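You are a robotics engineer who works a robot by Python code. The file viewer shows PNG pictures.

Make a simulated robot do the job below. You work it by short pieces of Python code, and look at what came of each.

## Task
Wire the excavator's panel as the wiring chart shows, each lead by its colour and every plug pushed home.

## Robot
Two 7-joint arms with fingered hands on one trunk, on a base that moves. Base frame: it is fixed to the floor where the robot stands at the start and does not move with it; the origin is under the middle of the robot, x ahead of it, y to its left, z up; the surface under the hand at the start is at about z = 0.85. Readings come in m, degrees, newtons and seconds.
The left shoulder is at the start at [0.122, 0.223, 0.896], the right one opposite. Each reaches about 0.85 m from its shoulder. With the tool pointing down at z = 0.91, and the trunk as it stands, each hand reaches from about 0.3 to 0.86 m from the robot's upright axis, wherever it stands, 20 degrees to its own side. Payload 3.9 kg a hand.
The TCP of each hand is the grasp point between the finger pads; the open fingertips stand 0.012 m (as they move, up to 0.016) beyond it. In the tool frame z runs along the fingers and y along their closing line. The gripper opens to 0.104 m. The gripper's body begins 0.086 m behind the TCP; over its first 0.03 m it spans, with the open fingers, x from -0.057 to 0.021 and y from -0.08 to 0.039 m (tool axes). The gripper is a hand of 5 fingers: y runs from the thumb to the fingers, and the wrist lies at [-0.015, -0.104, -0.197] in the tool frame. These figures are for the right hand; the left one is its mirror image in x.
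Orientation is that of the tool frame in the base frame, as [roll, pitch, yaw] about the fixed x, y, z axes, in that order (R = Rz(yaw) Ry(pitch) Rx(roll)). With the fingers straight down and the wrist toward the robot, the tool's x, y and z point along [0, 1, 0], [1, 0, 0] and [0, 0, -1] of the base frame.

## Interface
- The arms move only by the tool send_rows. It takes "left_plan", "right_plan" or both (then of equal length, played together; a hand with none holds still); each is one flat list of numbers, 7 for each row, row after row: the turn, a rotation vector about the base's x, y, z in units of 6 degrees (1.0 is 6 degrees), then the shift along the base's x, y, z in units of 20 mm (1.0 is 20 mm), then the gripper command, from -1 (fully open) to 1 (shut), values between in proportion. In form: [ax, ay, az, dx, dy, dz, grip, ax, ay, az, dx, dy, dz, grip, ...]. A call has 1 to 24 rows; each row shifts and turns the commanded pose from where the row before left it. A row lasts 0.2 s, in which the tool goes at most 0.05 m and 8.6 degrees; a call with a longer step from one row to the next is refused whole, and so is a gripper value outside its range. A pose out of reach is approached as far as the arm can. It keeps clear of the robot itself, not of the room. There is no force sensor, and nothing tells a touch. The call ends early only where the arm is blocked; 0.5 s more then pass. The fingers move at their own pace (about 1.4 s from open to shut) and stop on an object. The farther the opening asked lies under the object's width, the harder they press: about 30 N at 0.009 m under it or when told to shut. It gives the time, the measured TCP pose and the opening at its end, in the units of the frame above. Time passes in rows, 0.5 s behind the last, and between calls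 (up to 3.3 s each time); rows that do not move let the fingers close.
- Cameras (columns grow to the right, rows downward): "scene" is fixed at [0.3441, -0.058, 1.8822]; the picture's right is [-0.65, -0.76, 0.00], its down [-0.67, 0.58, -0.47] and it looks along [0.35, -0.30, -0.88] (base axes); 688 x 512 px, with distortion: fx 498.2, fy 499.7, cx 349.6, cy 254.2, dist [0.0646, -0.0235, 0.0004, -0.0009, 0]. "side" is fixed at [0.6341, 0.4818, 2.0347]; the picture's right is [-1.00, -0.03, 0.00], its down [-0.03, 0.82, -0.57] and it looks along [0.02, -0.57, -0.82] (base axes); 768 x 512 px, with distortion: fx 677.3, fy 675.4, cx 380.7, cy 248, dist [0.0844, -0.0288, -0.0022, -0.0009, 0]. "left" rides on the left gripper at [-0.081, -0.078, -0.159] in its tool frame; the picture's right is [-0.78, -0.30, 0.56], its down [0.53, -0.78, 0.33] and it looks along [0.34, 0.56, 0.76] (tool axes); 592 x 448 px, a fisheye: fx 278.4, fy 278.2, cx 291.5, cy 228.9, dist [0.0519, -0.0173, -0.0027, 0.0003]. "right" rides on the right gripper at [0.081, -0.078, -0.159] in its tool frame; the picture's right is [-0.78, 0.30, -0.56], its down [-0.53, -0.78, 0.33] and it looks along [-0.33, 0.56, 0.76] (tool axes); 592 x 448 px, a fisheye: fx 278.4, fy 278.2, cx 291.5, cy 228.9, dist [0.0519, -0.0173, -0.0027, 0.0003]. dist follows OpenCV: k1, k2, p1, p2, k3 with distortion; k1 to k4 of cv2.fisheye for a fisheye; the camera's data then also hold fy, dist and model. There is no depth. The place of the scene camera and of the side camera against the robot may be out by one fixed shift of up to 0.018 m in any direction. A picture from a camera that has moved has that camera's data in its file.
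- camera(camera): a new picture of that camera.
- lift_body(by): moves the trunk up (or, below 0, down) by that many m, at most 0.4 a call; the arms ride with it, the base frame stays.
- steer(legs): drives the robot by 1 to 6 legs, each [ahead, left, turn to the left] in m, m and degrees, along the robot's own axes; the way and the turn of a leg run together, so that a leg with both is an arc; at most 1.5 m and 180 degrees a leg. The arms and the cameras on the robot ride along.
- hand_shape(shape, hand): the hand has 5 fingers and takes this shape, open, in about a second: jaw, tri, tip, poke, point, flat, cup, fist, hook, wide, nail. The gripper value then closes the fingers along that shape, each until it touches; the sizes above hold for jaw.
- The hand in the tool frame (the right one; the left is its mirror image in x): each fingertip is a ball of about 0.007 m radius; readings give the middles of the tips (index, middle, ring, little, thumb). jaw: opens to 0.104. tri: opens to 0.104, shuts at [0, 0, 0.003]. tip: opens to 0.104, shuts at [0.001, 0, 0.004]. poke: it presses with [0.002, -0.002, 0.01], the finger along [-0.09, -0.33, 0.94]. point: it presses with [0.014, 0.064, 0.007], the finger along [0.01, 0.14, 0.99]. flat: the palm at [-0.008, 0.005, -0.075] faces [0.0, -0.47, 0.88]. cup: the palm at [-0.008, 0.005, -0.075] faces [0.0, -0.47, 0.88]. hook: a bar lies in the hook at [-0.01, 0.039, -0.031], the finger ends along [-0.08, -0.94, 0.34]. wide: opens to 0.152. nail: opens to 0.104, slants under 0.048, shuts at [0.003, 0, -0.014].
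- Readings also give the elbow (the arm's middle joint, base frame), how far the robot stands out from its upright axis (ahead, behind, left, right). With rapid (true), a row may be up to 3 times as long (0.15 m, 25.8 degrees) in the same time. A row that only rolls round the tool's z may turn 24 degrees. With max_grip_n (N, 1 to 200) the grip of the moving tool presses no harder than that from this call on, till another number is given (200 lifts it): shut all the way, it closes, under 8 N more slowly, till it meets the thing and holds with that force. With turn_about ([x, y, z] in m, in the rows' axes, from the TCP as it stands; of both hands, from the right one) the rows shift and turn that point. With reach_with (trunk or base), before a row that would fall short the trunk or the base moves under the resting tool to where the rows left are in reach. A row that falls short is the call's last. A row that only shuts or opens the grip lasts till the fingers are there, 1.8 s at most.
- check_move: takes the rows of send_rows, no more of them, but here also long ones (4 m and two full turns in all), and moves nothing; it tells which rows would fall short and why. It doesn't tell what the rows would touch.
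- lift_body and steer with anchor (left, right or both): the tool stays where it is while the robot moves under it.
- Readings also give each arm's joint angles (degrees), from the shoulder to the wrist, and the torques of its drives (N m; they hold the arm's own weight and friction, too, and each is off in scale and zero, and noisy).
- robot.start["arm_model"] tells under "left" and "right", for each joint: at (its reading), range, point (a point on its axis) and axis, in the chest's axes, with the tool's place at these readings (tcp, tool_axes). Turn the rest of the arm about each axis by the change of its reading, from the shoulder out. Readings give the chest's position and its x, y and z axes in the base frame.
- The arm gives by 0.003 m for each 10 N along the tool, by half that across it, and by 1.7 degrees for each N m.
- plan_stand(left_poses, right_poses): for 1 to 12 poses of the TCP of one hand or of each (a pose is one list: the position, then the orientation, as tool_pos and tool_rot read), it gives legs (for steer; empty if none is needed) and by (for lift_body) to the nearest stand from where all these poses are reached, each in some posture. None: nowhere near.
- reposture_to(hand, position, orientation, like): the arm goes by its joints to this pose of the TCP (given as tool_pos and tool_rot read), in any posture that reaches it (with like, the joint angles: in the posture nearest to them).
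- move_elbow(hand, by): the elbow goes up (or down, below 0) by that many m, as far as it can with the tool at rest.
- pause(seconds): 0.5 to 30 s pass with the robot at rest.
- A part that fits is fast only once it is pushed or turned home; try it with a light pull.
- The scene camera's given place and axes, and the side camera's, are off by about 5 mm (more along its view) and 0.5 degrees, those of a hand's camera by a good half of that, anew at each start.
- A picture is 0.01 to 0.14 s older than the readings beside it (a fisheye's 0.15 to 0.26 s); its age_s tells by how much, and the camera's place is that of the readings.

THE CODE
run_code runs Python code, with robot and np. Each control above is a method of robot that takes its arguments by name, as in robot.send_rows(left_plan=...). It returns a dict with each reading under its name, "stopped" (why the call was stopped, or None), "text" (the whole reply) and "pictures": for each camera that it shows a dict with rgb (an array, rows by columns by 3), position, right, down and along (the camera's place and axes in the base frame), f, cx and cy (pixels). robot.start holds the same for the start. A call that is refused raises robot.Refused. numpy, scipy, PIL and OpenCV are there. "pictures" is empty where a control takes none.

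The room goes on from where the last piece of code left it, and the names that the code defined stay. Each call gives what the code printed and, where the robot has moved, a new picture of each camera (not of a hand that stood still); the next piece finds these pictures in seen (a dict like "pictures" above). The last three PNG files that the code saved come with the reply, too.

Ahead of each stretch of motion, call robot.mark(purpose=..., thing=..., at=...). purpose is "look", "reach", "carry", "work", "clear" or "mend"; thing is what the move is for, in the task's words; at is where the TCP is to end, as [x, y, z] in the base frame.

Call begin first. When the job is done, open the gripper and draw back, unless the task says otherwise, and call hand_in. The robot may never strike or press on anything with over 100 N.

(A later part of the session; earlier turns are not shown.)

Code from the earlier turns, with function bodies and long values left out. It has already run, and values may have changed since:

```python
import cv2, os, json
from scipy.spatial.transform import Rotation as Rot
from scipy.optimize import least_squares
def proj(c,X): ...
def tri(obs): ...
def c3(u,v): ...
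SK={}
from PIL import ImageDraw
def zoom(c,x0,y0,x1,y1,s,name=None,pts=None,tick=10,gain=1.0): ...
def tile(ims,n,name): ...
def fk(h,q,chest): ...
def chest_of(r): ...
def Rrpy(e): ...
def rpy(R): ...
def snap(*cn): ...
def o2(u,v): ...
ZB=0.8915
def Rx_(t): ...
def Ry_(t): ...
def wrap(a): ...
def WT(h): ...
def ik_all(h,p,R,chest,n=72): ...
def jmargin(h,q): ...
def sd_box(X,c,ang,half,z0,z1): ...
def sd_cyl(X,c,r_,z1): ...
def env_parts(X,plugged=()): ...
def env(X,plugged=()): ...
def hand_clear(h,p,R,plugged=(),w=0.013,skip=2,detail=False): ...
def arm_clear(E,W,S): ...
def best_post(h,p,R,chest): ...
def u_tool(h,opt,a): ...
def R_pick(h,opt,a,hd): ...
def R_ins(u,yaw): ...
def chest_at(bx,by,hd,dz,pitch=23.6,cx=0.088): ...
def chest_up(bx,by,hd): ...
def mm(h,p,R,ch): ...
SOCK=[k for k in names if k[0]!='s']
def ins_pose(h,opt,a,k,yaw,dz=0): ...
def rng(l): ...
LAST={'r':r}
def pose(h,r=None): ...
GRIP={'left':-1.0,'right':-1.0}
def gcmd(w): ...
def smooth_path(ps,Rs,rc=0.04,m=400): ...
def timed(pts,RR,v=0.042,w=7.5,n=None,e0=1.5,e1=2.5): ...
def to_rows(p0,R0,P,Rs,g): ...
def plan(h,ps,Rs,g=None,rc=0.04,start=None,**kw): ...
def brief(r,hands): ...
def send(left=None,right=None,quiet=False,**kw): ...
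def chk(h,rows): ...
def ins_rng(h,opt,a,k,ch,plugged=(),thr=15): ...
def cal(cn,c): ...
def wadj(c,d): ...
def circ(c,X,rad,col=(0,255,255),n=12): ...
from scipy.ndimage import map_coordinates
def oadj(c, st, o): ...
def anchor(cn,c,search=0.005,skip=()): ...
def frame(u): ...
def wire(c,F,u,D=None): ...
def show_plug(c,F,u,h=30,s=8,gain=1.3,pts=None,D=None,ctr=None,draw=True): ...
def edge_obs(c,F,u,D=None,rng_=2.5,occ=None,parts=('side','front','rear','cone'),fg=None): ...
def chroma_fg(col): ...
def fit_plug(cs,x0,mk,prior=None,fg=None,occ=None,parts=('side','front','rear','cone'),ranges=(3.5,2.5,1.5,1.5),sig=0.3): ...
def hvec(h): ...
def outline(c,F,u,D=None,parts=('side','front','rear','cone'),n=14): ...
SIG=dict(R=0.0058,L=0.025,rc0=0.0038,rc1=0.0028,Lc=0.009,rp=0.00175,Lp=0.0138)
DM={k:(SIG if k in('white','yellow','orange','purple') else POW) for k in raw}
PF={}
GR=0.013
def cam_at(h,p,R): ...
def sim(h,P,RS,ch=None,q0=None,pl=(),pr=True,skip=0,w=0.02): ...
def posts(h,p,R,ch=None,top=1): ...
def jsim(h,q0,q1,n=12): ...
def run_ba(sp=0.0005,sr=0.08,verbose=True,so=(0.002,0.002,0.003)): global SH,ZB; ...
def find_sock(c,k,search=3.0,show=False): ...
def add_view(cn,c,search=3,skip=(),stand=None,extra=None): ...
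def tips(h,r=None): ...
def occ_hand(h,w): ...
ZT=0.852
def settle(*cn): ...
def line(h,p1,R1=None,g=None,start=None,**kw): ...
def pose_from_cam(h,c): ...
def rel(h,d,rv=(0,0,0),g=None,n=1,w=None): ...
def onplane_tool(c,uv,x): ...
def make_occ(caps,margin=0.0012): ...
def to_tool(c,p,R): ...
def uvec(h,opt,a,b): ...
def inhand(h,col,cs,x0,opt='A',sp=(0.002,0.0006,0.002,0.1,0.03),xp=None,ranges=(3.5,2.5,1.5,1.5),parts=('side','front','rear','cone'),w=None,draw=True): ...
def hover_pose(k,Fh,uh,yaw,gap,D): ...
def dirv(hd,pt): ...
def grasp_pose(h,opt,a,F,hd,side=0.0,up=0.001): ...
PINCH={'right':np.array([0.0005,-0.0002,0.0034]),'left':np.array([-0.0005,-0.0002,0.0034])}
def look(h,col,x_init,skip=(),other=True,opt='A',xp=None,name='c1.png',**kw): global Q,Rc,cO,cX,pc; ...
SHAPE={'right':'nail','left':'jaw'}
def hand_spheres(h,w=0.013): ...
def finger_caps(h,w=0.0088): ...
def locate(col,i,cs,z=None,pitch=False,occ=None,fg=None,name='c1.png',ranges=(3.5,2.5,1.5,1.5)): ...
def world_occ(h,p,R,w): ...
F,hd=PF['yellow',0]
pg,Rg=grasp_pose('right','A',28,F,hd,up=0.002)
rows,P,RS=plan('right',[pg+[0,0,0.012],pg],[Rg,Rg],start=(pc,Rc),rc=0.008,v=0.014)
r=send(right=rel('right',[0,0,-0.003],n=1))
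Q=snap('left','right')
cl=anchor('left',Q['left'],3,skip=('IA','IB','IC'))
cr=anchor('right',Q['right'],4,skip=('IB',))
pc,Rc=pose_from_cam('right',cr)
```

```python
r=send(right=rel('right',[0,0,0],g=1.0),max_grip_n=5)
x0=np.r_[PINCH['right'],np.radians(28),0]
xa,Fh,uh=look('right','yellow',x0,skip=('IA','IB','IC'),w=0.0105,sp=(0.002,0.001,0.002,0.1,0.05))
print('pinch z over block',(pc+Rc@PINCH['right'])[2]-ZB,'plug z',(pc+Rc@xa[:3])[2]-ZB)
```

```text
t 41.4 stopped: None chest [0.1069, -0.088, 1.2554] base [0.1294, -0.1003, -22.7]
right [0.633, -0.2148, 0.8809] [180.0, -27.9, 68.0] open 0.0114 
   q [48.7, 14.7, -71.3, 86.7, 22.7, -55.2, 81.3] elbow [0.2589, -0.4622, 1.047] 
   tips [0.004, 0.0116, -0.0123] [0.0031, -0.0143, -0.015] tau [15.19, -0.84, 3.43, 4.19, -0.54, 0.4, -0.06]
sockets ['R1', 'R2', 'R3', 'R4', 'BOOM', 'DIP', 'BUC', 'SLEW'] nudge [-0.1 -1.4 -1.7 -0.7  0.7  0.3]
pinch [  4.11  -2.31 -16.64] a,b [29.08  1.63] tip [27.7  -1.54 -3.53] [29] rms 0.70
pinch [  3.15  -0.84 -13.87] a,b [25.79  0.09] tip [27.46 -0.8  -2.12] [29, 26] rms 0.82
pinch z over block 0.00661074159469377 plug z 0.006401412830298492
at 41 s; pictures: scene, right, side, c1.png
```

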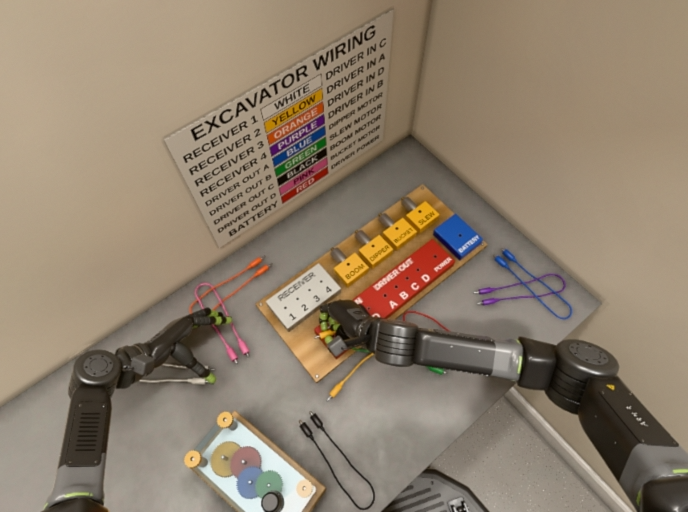

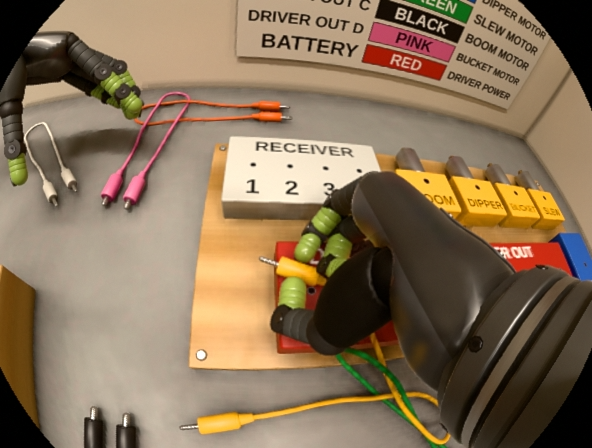

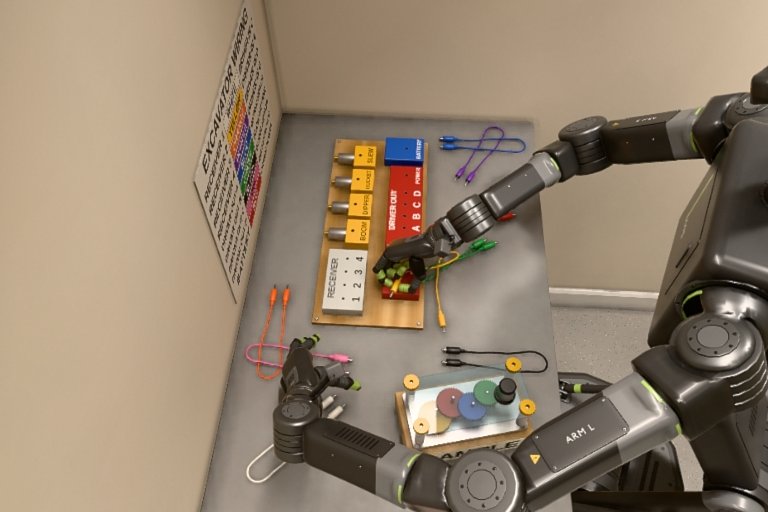

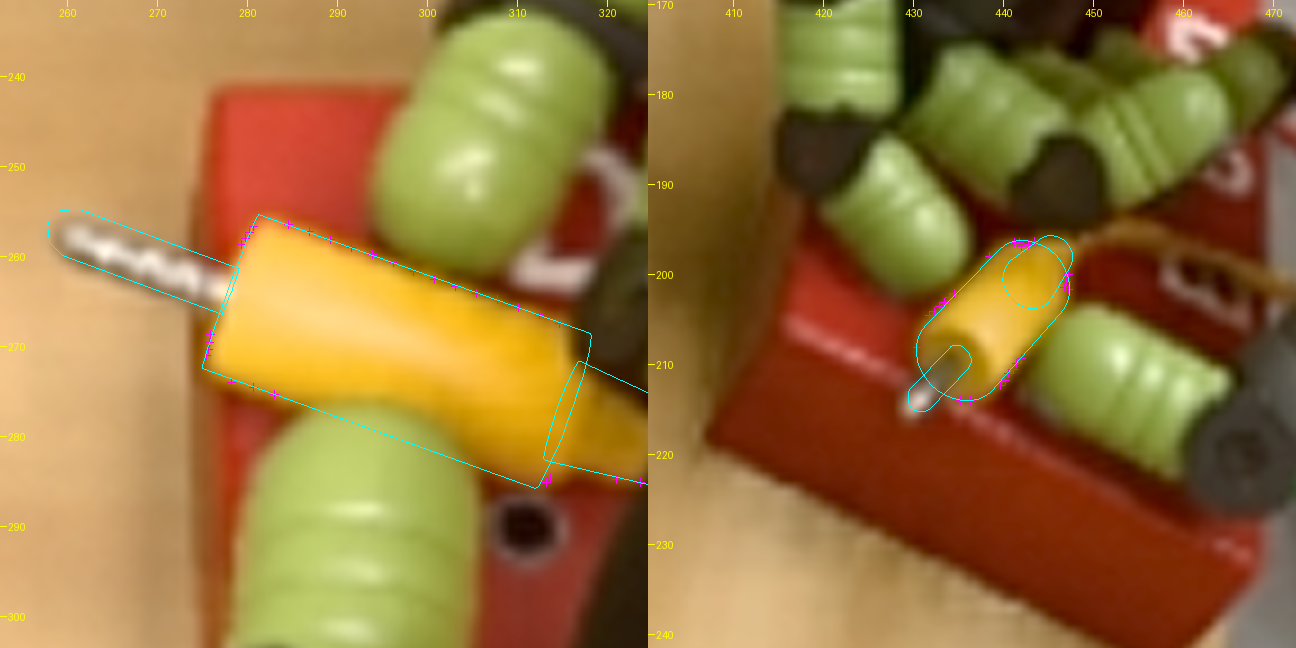

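```python
robot.mark(purpose='carry',thing='yellow plug to DRIVER IN A',at=[0.617,-0.227,0.922])
r=send(right=np.vstack([rel('right',[0,0,0]),rel('right',[0,0,0.024],n=3)]))
xb,Fh,uh=look('right','yellow',xa,skip=('IA','IB','IC'),w=0.0105,sp=(0.002,0.001,0.002,0.1,0.05),xp=x0)
print('plug z',(pc+Rc@xb[:3])[2]-ZB)
```

```text
t 42.6 stopped: None chest [0.1083, -0.0887, 1.2554] base [0.1294, -0.1003, -22.7]
right [0.6337, -0.216, 0.904] [180.0, -27.9, 68.0] open 0.0064 
   q [50.3, 15.1, -70.1, 89.3, 24.4, -58.4, 80.8] elbow [0.2616, -0.4693, 1.053] 
   tips [0.004, 0.009, -0.0135] [0.0037, -0.0127, -0.0147] tau [17.18, -1.92, 4.11, 4.85, -0.5, 0.68, -0.13]
sockets ['R1', 'R2', 'R3', 'BAT', 'DIP', 'BUC', 'SLEW'] nudge [ 0.2 -0.7 -1.8  3.  -0.3 -0.1]
pinch [  4.7   -3.78 -17.04] a,b [29.1   1.22] tip [28.28 -3.21 -3.92] [30] rms 0.85
pinch [  3.25  -1.73 -13.5 ] a,b [26.62 -0.15] tip [27.39 -1.8  -1.41] [31, 31] rms 1.15
plug z 0.02800710705739551
at 43 s; pictures: scene, right, side, c1.png
```

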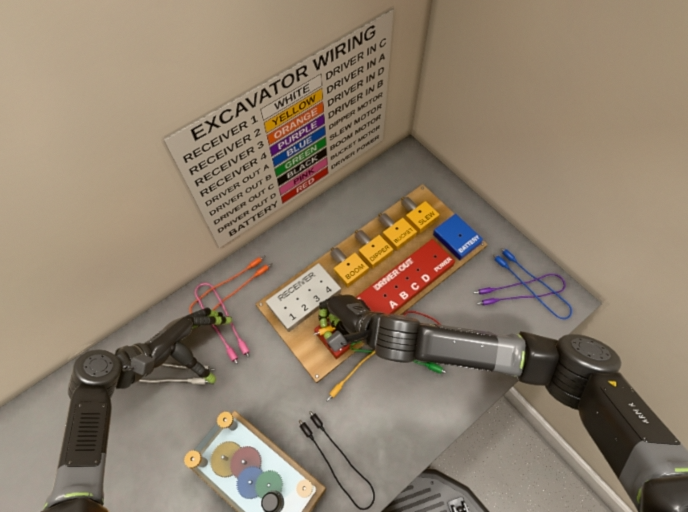

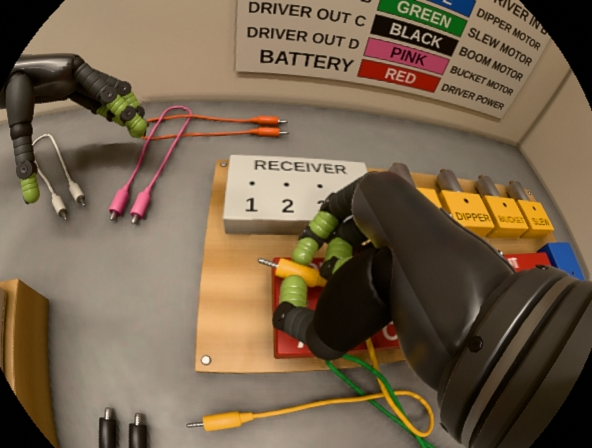

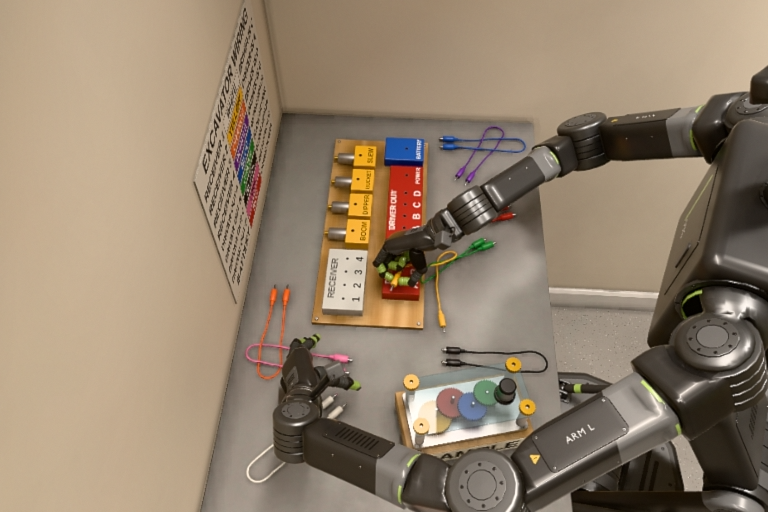

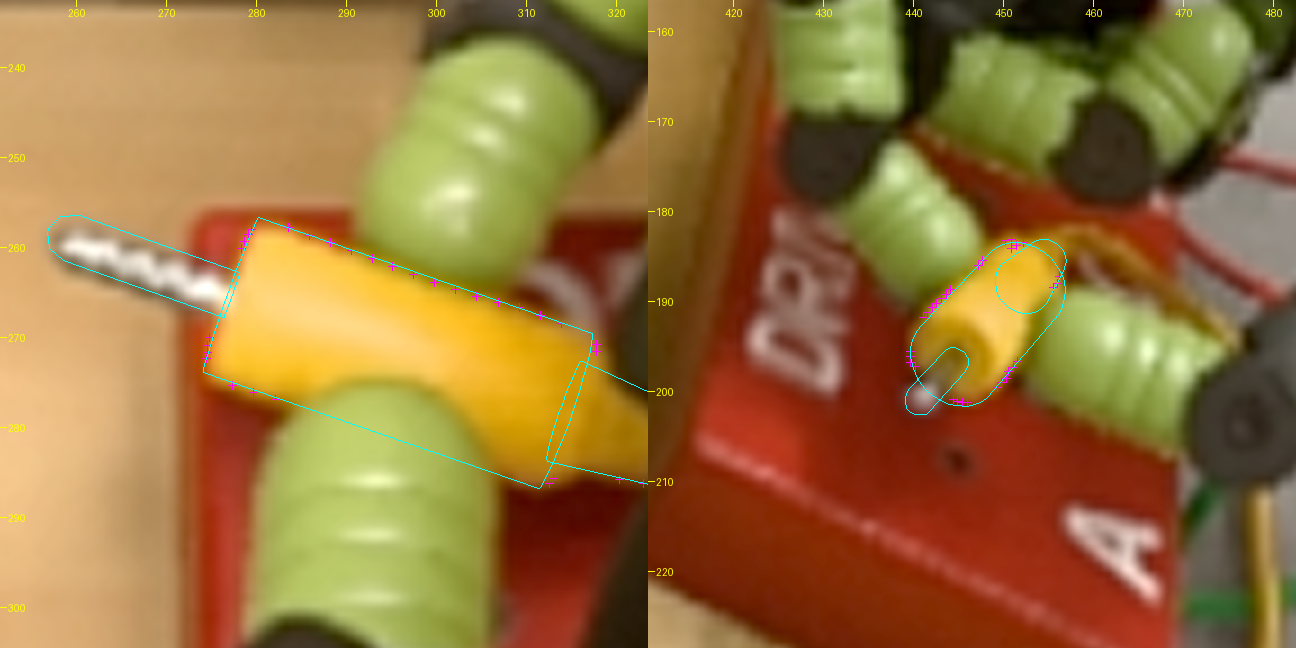

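```python
ph,Rh=hover_pose('IA',Fh,uh,35,0.008,SIG)
print(hand_clear('right',ph-[0,0,0.022],Rh,w=0.009,detail=True),np.degrees(Rot.from_matrix(Rh@Rc.T).magnitude()))
def plan_pt(h,pt,ps,Rs,start,g=None,rc=0.03,**kw):
    """like plan, but the way points are those of the point pt (tool frame)"""
    p0,R0=start;pts,RR=smooth_path([p0+R0@pt]+list(ps),[R0]+list(Rs),rc)
    P,RS=timed(pts-RR.apply(pt),RR,**kw);return to_rows(p0,R0,P,RS,GRIP[h] if g is None else g),P,RS
G1=ph+Rh@xb[:3];G0=pc+Rc@xb[:3]
rows,P,RS=plan_pt('right',xb[:3],[(G0+G1)/2+[0,0,0.015],G1],[None,Rh],(pc,Rc),w=8.2,rc=0.01)
sim('right',P,RS,w=0.009);t=chk('right',rows);n=len(rows)//2
if t.startswith('every'):
    r=send(right=rows[:n])
    xc,Fh,uh=look('right','yellow',xb,skip=('IA','IB','IC'),w=0.0105,sp=(0.002,0.001,0.002,0.1,0.05),xp=x0)
```

```text
{'table': (19.8, 32), 'blocks': (8.8, 6)} 104.13132600438294
right 15 rows; joint margin [38 37 37 36 35 33 32 31 30 30 29 28 27 27 27] 
 arm [145 152 159 166 173 179 184 183 180 174 167 158 149 145 142] 
 hand [22 23 25 27 28 30 31 33 34 34 33 32 31 29 29] 
 q end [  66.    4. -106.   89.   -6.  -80.   31.]
every row is in reach
t 44.6 stopped: None chest [0.1086, -0.0882, 1.2552] base [0.1294, -0.1003, -22.7]
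right [0.6303, -0.2278, 0.9168] [167.5, 15.9, 92.2] open 0.0064 
   q [63.6, 9.2, -89.0, 90.8, 13.2, -73.0, 59.5] elbow [0.3151, -0.4532, 1.1095] 
   tips [0.004, 0.009, -0.0135] [0.0037, -0.0127, -0.0147] tau [18.1, -1.64, 4.21, 3.3, -1.3, 0.27, -0.02]
sockets ['R1', 'R2', 'R3', 'OA', 'OB', 'OC', 'OD', 'PW', 'BAT'] nudge [ 1.4 -1.4 -0.1 -2.3  0.7  0.8]
pinch [  2.48  -1.09 -11.38] a,b [23.22  0.52] tip [27.29 -0.85 -0.74] [25] rms 0.82
pinch [  2.61  -1.65 -12.54] a,b [19.37 -1.38] tip [28.08 -2.3  -3.59] [26, 14] rms 0.83
at 45 s; pictures: scene, right, side, c1.png
```

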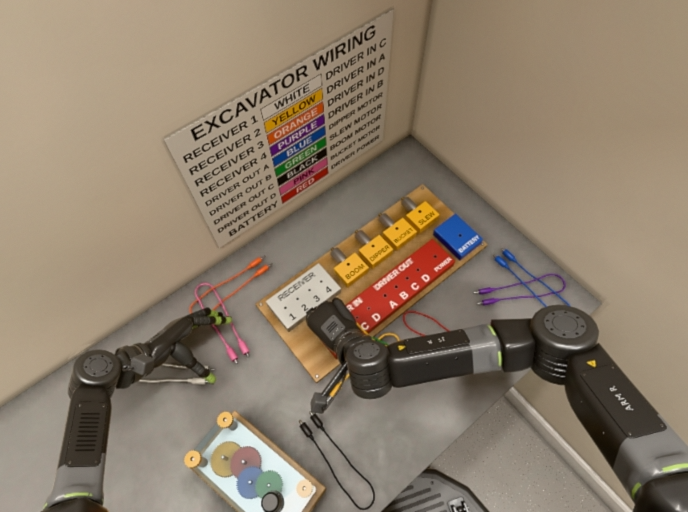

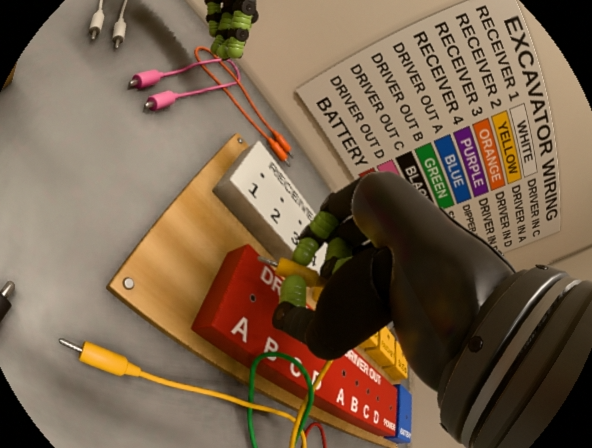

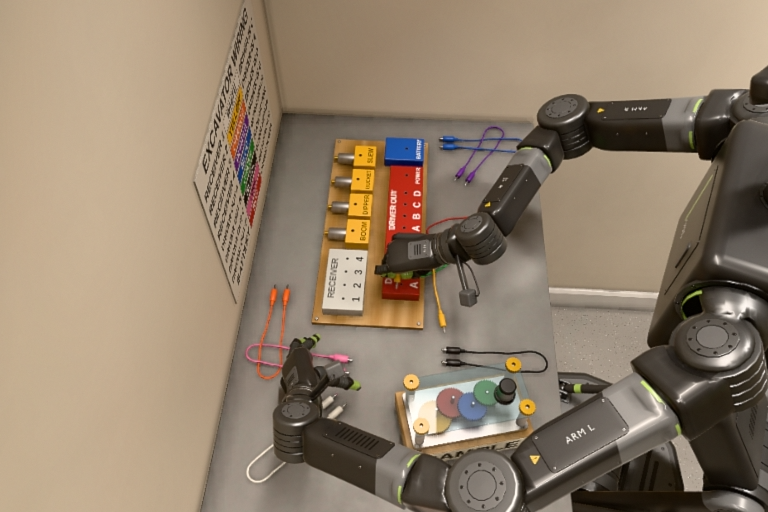

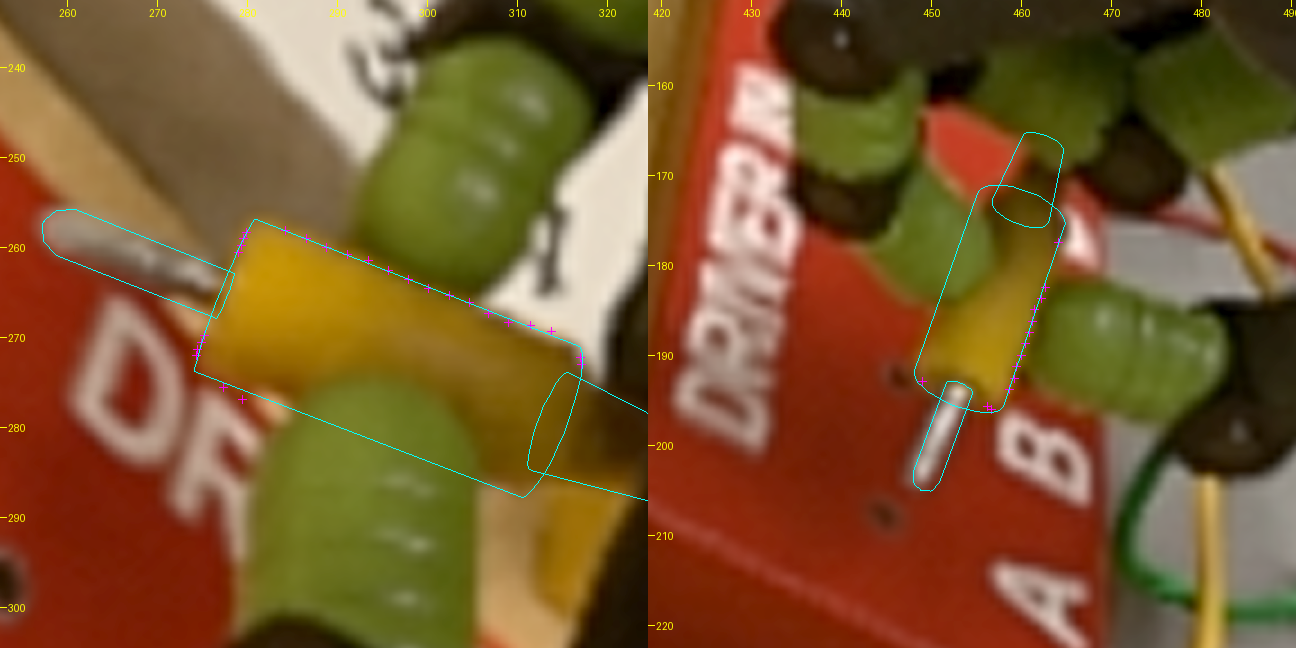

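```python
Qa=Q;xca=xc.copy()
r=robot.pause(seconds=2.0);LAST['r']=r;brief(r,['right'])
xd,Fh,uh=look('right','yellow',xc,skip=('IA','IB','IC'),w=0.0105,sp=(0.002,0.001,0.002,0.1,0.05),xp=x0)
tile([zoom(q['right'],250,235,330,305,8,gain=1.8) for q in(Qa,Q)]+[zoom(q['left'],425,155,495,215,9,gain=1.8) for q in(Qa,Q)],2,'c2.png')
```

```text
t 47.1 stopped: None chest [0.1085, -0.0885, 1.2552] base [0.1294, -0.1003, -22.7]
right [0.6311, -0.2285, 0.9179] [167.4, 15.7, 92.0] open 0.0064 
   q [63.5, 9.2, -89.0, 90.6, 13.2, -72.8, 59.5] elbow [0.3151, -0.4532, 1.1095] 
   tips [0.004, 0.009, -0.0135] [0.0037, -0.0127, -0.0147] tau [17.79, -1.74, 4.6, 3.09, -1.2, 0.15, -0.04]
sockets ['R1', 'R2', 'R3', 'OA', 'OB', 'OC', 'OD', 'PW', 'BAT', 'BUC'] nudge [ 1.2 -2.6 -1.3 -0.  -0.4 -1. ]
pinch [  3.84  -2.92 -14.64] a,b [23.06  0.88] tip [28.68 -2.51 -4.07] [26] rms 0.84
pinch [  2.06  -1.24 -11.97] a,b [17.06 -2.  ] tip [27.85 -2.19 -4.05] [25, 17] rms 1.23
at 47 s; pictures: scene, side, c1.png, c2.png
```

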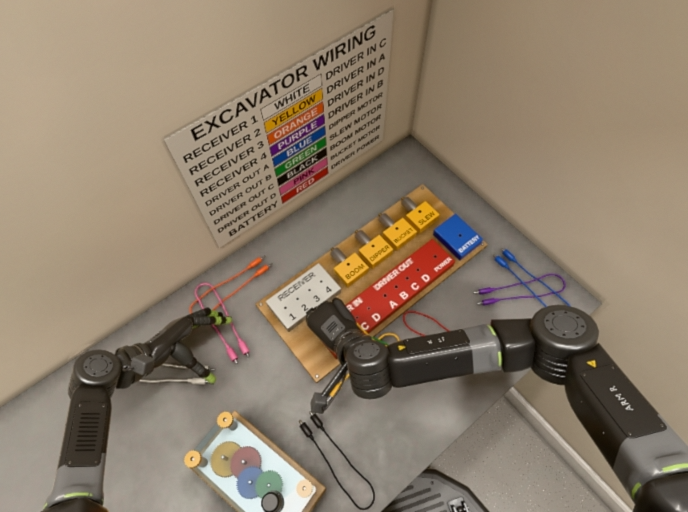

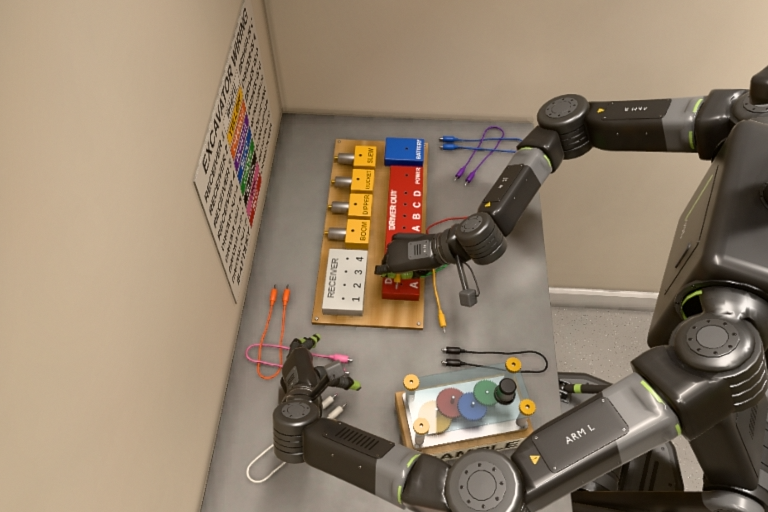

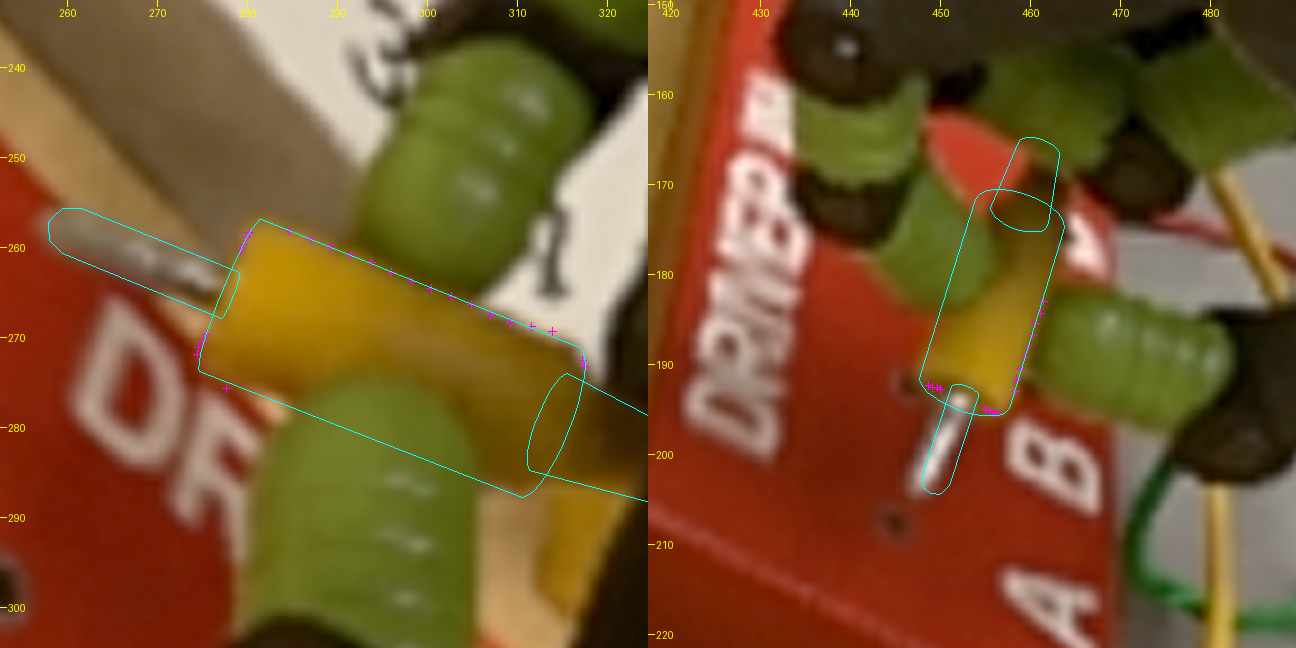

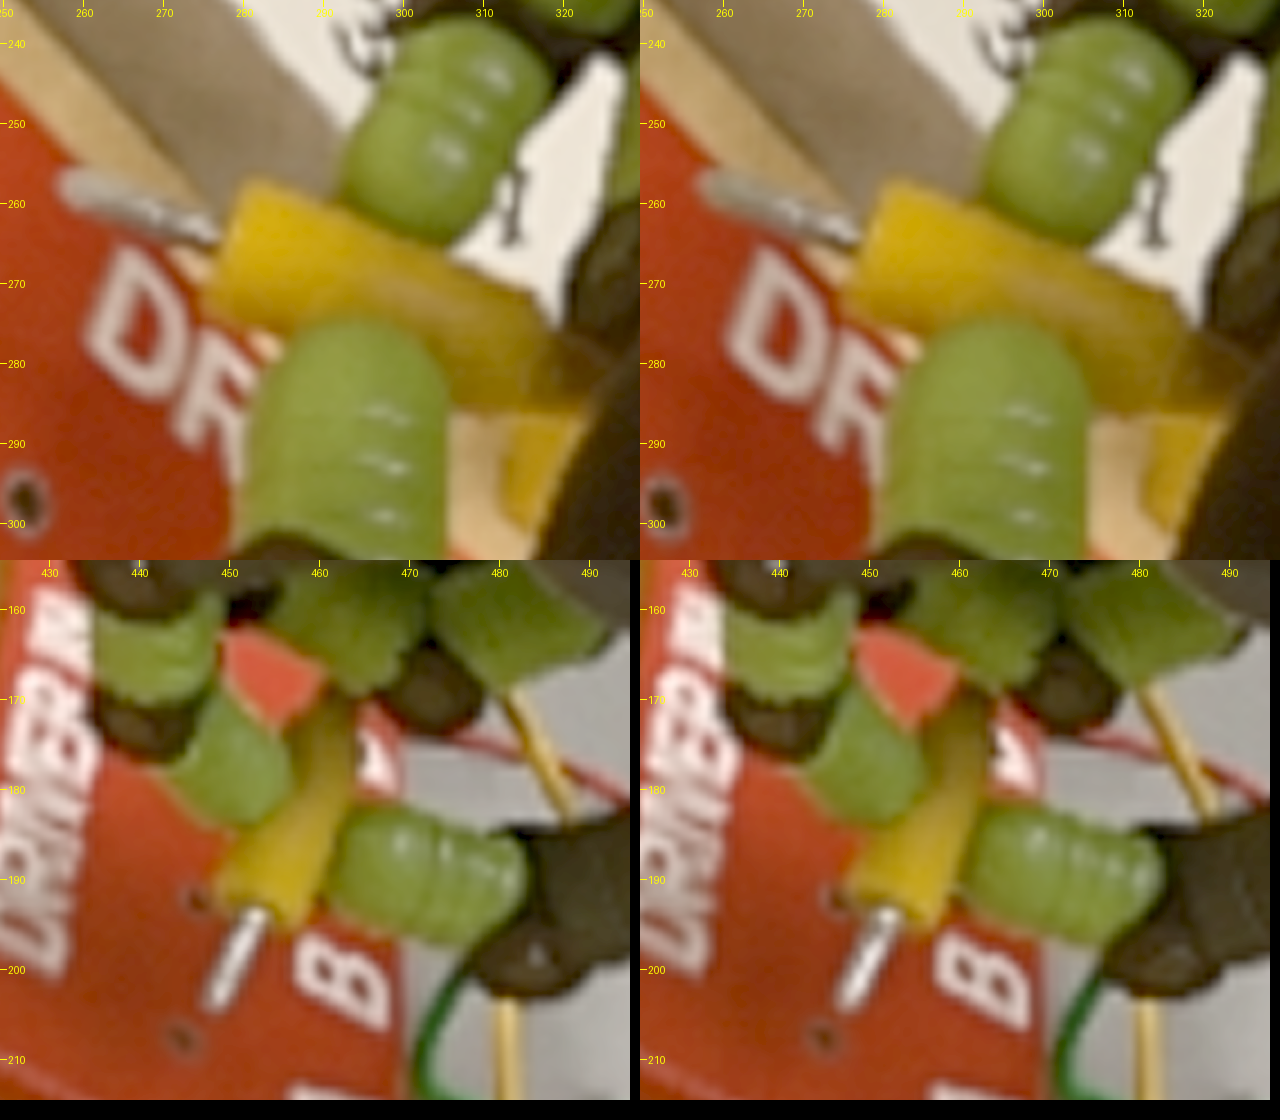

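```python
def prof(img,p,n,ts,tg=None):
    q=p+ts[:,None]*n
    offs=[0] if tg is None else [-0.5,0,0.5]
    pr=np.mean([np.stack([map_coordinates(img[...,k],[(q+o*(tg if tg is not None else 0))[:,1],(q+o*(tg if tg is not None else 0))[:,0]],order=1) for k in range(3)],1) for o in offs],0)
    return cv2.GaussianBlur(pr,(1,0),sigmaX=1e-3,sigmaY=4)
def peak(ts,gm,rg):
    gm=gm*np.exp(-(ts/(1.8*rg))**2);gm=np.where(np.abs(ts)>rg,0,gm);j=np.argmax(gm)
    if abs(ts[j])>rg-0.15: return None,0
    w=np.maximum(gm-0.75*gm[j],0)*(np.abs(ts-ts[j])<0.9);return (w*ts).sum()/w.sum(),gm[j]
def model_pts(c,F,u,D):
    O=outline(c,F,u,D,('side','front','rear'));X=[o[0] for o in O]
    X+=[F+u*D['Lp']*t for t in np.linspace(0.3,0.85,6)]+[F+u*D['Lp']]
    return O,np.array(X)
def obs2(c,F,u,D,rg,occ,col):
    img=c.setdefault('_g',np.sqrt(c['rgb'].astype(float)*255));O,X=model_pts(c,F,u,D);p=proj(c,X);n0=len(O);out=[]
    tg=proj(c,X+np.array([o[1] for o in O]+[u]*7)*1e-4)-p;tg/=np.linalg.norm(tg,axis=1)[:,None];nr=np.c_[tg[:,1],-tg[:,0]]
    ins=proj(c,np.array([o[2] for o in O]));nr[:n0]*=np.sign(((p[:n0]-ins)*nr[:n0]).sum(1))[:,None]
    pxm=np.linalg.norm(proj(c,F+0.001*frame((F-c['position'])/np.linalg.norm(F-c['position']))[0])[0]-proj(c,F)[0])*1000
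    vv=(F-c['position'])/np.linalg.norm(F-c['position'])
    ts=np.arange(-rg-5,rg+5.01,0.1)
    for i in range(len(X)):
        if occ is not None and occ(c,p[i],X[i]): continue
        if i>=n0 and u@vv>0 and ((X[i]-F)@u)*np.sqrt(1-(u@vv)**2)<D['R']*(u@vv)+0.0012: continue
        if i>=n0 and i<len(X)-1 and u@vv<0 and ((X[i]-F)@u)*np.sqrt(1-(u@vv)**2)<-D['R']*(u@vv)*0.3: continue
        n=nr[i] if i<len(X)-1 else tg[i]
        pr=prof(img,p[i],n,ts,tg[i] if i<len(X)-1 else None);g=np.linalg.norm(np.gradient(pr,axis=0)*10,axis=1)
        if i<n0: t,s=peak(ts,g,rg);kind='b'
        elif i<len(X)-1:
            rp=max(D['rp']*pxm,1.1);bgl=np.stack([np.interp(ts-rp-1.2,ts,pr[:,k]) for k in range(3)],1);bgr=np.stack([np.interp(ts+rp+1.2,ts,pr[:,k]) for k in range(3)],1)
            gg=np.sqrt(np.interp(ts-rp,ts,g)*np.interp(ts+rp,ts,g));t,s=peak(ts,gg,rg);kind='p'
        else: t,s=peak(ts,g,rg);kind='t'
        if t is None or s<5: continue
        out.append((i,p[i]+t*n,n,s,kind))
    return out
def fit2(cs,x0,mk,prior,occ,col,ranges=(2.5,1.8,1.3),manual=None):
    nv=len(cs);x=np.r_[x0,np.zeros(nv)];m=len(x0)
    for rg in ranges:
        F,u,D=mk(x[:m]);OB=[obs2(c,F,u,D,rg,occ,col) for c in cs]
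        def f(x):
            F,u,D=mk(x[:m]);r=[prior(x[:m]),x[m:]*1000/0.4]
            for j,(c,ob) in enumerate(zip(cs,OB)):
                if manual and manual.get(j) is not None: r.append((proj(c,F+u*(D['Lp']-D['rp']))[0]-manual[j])/0.12)
                if not ob: continue
                p=proj(c,model_pts(c,F,u,D)[1][[o[0] for o in ob]])
                e=((p-np.array([o[1] for o in ob]))*np.array([o[2] for o in ob])).sum(1)+np.array([o[4]=='b' for o in ob])*x[m+j]*1000
                r.append(e/np.array([{'b':0.3,'p':0.3,'t':0.4}[o[4]]*np.clip(15/o[3],1,2.5) for o in ob]))
            return np.concatenate(r)
        s=least_squares(f,x,x_scale=0.001,loss='cauchy',f_scale=1.5);x=s.x
    return x[:m],OB,s
KC={'b':(255,0,255),'p':(0,255,0),'t':(255,255,0)}
def inhand(h,col,cs,x0,opt='A',sp=(0.002,0.0008,0.0015,0.15,0.04),xp=None,ranges=(2.5,1.8,1.3),w=None,draw=True,manual=None):
    D=DM[col];xp=np.array(x0 if xp is None else xp)
    mk=lambda x:(x[:3]+uvec(h,opt,x[3],x[4])*GR,uvec(h,opt,x[3],x[4]),D)
    x,OB,s=fit2(cs,x0,mk,lambda x:(x-xp)/sp,make_occ(finger_caps(h,w or 2*D['R']-0.002),0.0008),col,ranges,manual)
    F,u,_=mk(x);tip=F+u*D['Lp']
    print('pinch',np.round(x[:3]*1000,2),'a,b',np.round(np.degrees(x[3:]),2),'tip',np.round(tip*1000,2),[len(o) for o in OB],'rms %.2f'%np.sqrt(np.mean(s.fun**2)),'bias',np.round(s.x[5:]*1000,2))
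    ims=[]
    if draw:
        for c,ob in zip(cs,OB):
            px=np.linalg.norm(np.diff(proj(c,[F,F+0.001*c['right']]),axis=0));hh=int(np.clip(25*px,12,36))
            ims.append(show_plug(c,F+u*0.004,u,h=hh,s=int(324/hh),D=D,pts=[tuple(o[1])+(KC[o[4]],) for o in ob],gain=1.7,draw=False))
            m=proj(c,F-u*0.004)[0];x0_,y0_=int(m[0]-hh),int(m[1]-hh);d=ImageDraw.Draw(ims[-1])
            for p in wire(c,F,u,D):
                q=[tuple(((z-[x0_,y0_]+.5)*int(324/hh)-.5).tolist()) for z in p];d.line(q+q[:1],fill=(0,255,255))
    return x,F,u,ims
cs=[to_tool(cO,pc,Rc),to_tool(cX,pc,Rc)]
xp=np.array([0.0035,-0.0018,-0.0140,np.radians(26),0])
inhand('right','yellow',cs[:1],xd,xp=xp)
xe,Fh,uh,ims=inhand('right','yellow',cs,xd,xp=xp);tile(ims,2,'c1.png')
```

```text
pinch [  3.55  -2.09 -13.72] a,b [21.71 -0.21] tip [28.64 -2.19 -3.74] [35] rms 0.79 bias [-0.35]
pinch [  2.78  -1.48 -12.29] a,b [22.23  0.35] tip [27.77 -1.31 -2.07] [35, 35] rms 0.98 bias [-0.07 -0.14]
at 47 s; pictures: c1.png
```

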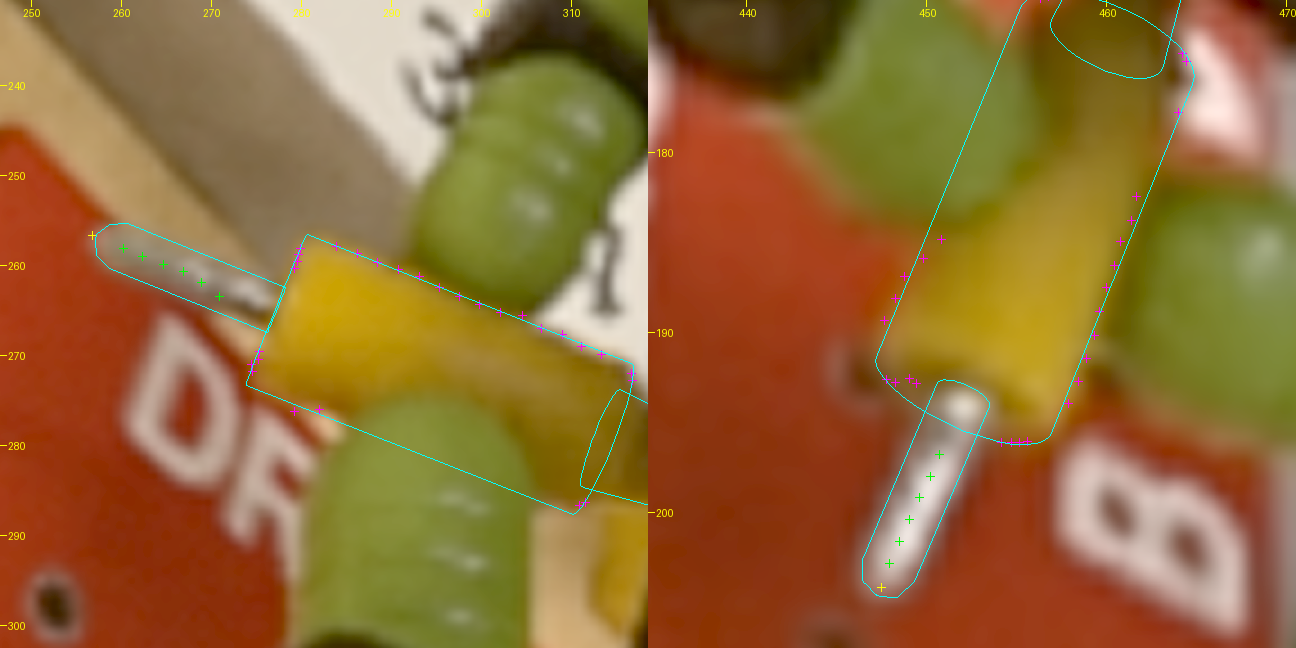

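```python
Qf=snap('scene','side')
cs_,cd_=cal('scene',Qf['scene']),cal('side',Qf['side'])
X,e=tri([(cs_,np.array([318.5,402.5])),(cd_,np.array([467.5,297.]))]);print('camera cube',Rc.T@(X-pc),e)
ucmd=uvec('right','A',np.radians(26),0)
Rh=R_ins(ucmd,55);tipT=Fh+uh*SIG['Lp']
ph=SK['IA']+[0,0,0.007]-Rh@tipT
print(hand_clear('right',ph-[0,0,0.021],Rh,w=0.009,detail=True))
G1=ph+Rh@xe[:3];G0=pc+Rc@xe[:3]
rows,P,RS=plan_pt('right',xe[:3],[G1],[Rh],(pc,Rc),w=8.2)
sim('right',P,RS,w=0.009);t=chk('right',rows)
def report(k,Fh,uh,D):
    tp=pc+Rc@(Fh+uh*D['Lp']);print('tip-socket mm',np.round((tp-SK[k])*1000,2),'axis',np.round(Rc@uh,3));return tp
if t.startswith('every'):
    r=send(right=rows)
    xf,Fh,uh=look('right','yellow',xe,w=0.0105,xp=xp,ranges=(3.5,2.5,1.8,1.3))
    report('IA',Fh,uh,SIG)
```

```text
camera cube [ 0.0853 -0.0856 -0.1722] [array([-0. , -0.1]), array([0.1, 0. ])]
{'table': (18.2, 32), 'blocks': (8.9, 6)}
right 10 rows; joint margin [33 33 33 34 34 34 35 35 32 32] 
 arm [187 182 177 172 167 162 157 152 151 149] 
 hand [32 31 30 29 29 29 29 29 28 28] 
 q end [  73.   12. -115.   96.  -11.  -60.   34.]
every row is in reach
t 49.4 stopped: None chest [0.1084, -0.0885, 1.2558] base [0.1294, -0.1003, -22.7]
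right [0.6311, -0.234, 0.9178] [179.6, 64.1, 144.6] open 0.0064 
   q [73.3, 11.3, -115.4, 96.3, -11.8, -60.8, 34.9] elbow [0.3206, -0.4726, 1.1537] 
   tips [0.004, 0.009, -0.0135] [0.0037, -0.0127, -0.0147] tau [18.03, -0.77, 4.7, 1.6, -1.3, -0.48, -0.04]
sockets ['IC'] nudge [-0.  -0.1 -0.   0.   0.  -0.1]
pinch [  3.37  -2.06 -13.55] a,b [24.48  2.44] tip [27.92 -0.91 -2.37] [36] rms 0.78 bias [-0.25]
pinch [  2.51  -1.15 -11.97] a,b [18.52 -0.62] tip [28.11 -1.44 -3.4 ] [35, 2] rms 0.73 bias [-0.2  0.2]
tip-socket mm [-2.6   2.08  6.34] axis [-0.112  0.069 -0.991]
at 49 s; pictures: scene, right, side, c1.png
```

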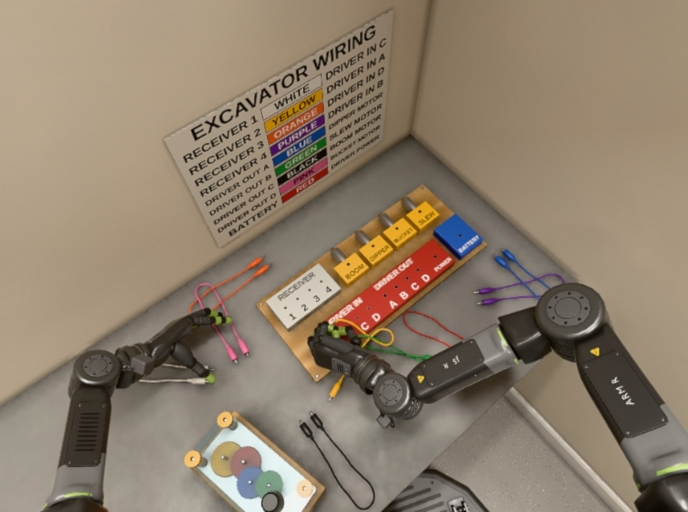

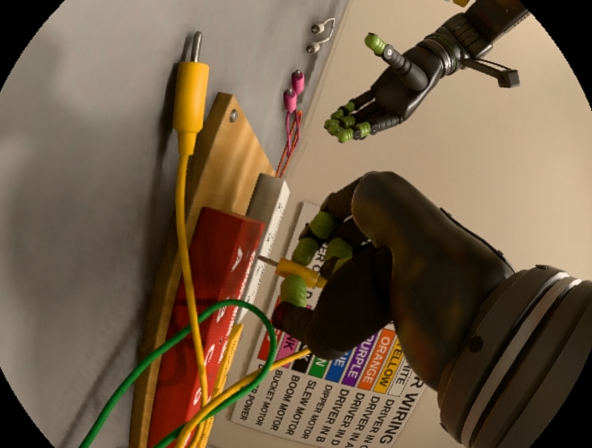

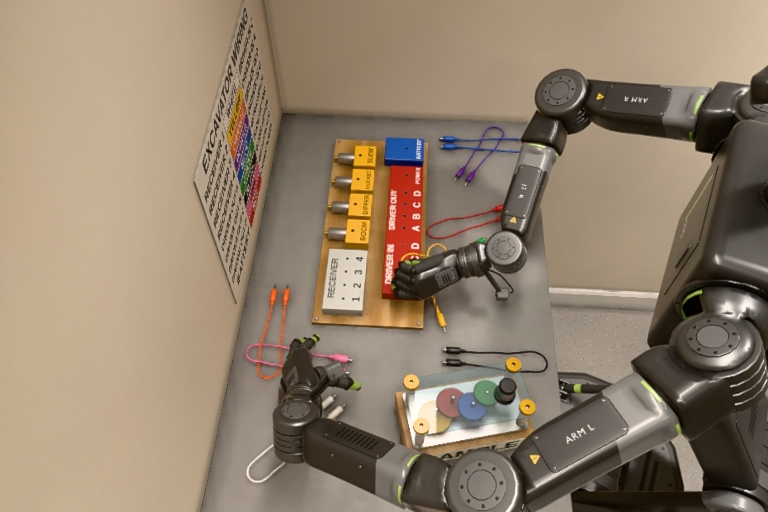

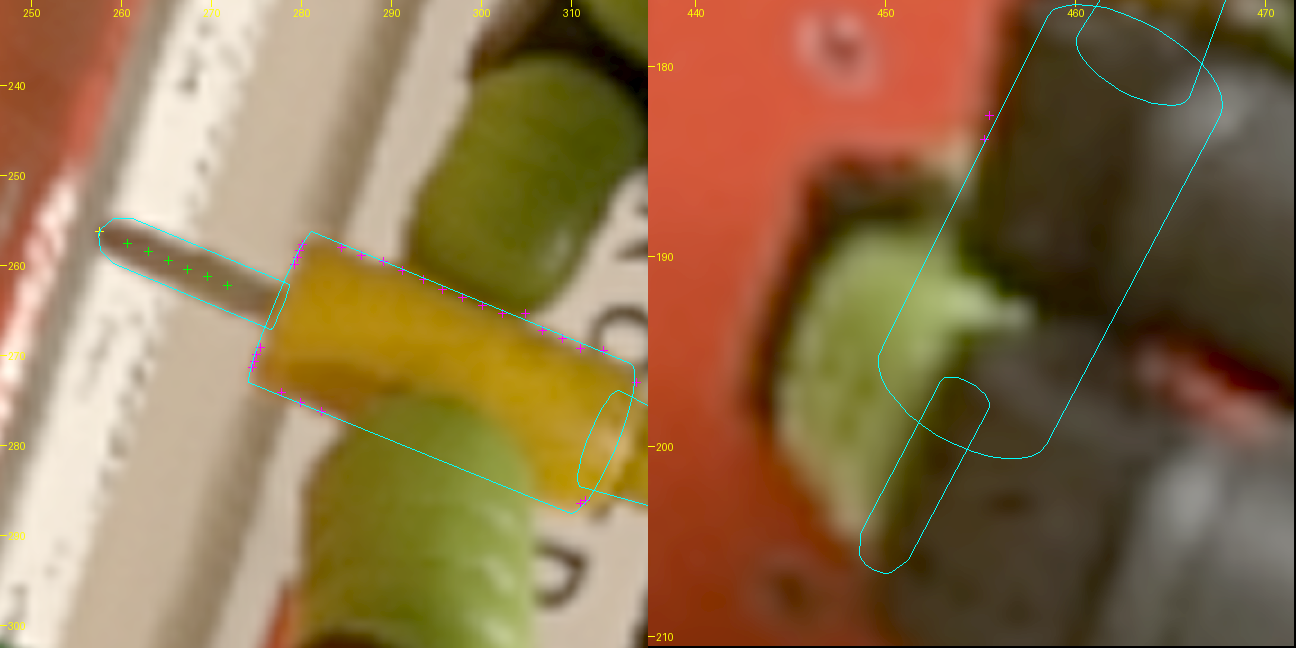

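```python
Q.update(snap('scene','side'))
cr=cal('right',Q['right']);cl=anchor('left',Q['left'],3,skip=('IA','IB'))
zoom(cr,190,165,320,345,7,'c1.png',gain=1.6,pts=list(proj(cr,[SK[k] for k in SOCK])))
zoom(cl,400,120,592,280,6,'c2.png',gain=1.6,pts=list(proj(cl,[SK[k] for k in SOCK])))
a=zoom(Q['scene'],300,305,380,375,8,gain=1.6,pts=list(proj(cal('scene',Q['scene']),[SK['IA']])));b=zoom(Q['side'],375,240,455,310,8,gain=1.6,pts=list(proj(cal('side',Q['side']),[SK['IA']])));tile([a,b],2,'c3.png')
print(cr['position'],cl['position'])
```

```text
[ 0.4407 -0.1984  0.914 ] [0.7201 0.0493 1.0873]
at 49 s; pictures: c1.png, c2.png, c3.png
```

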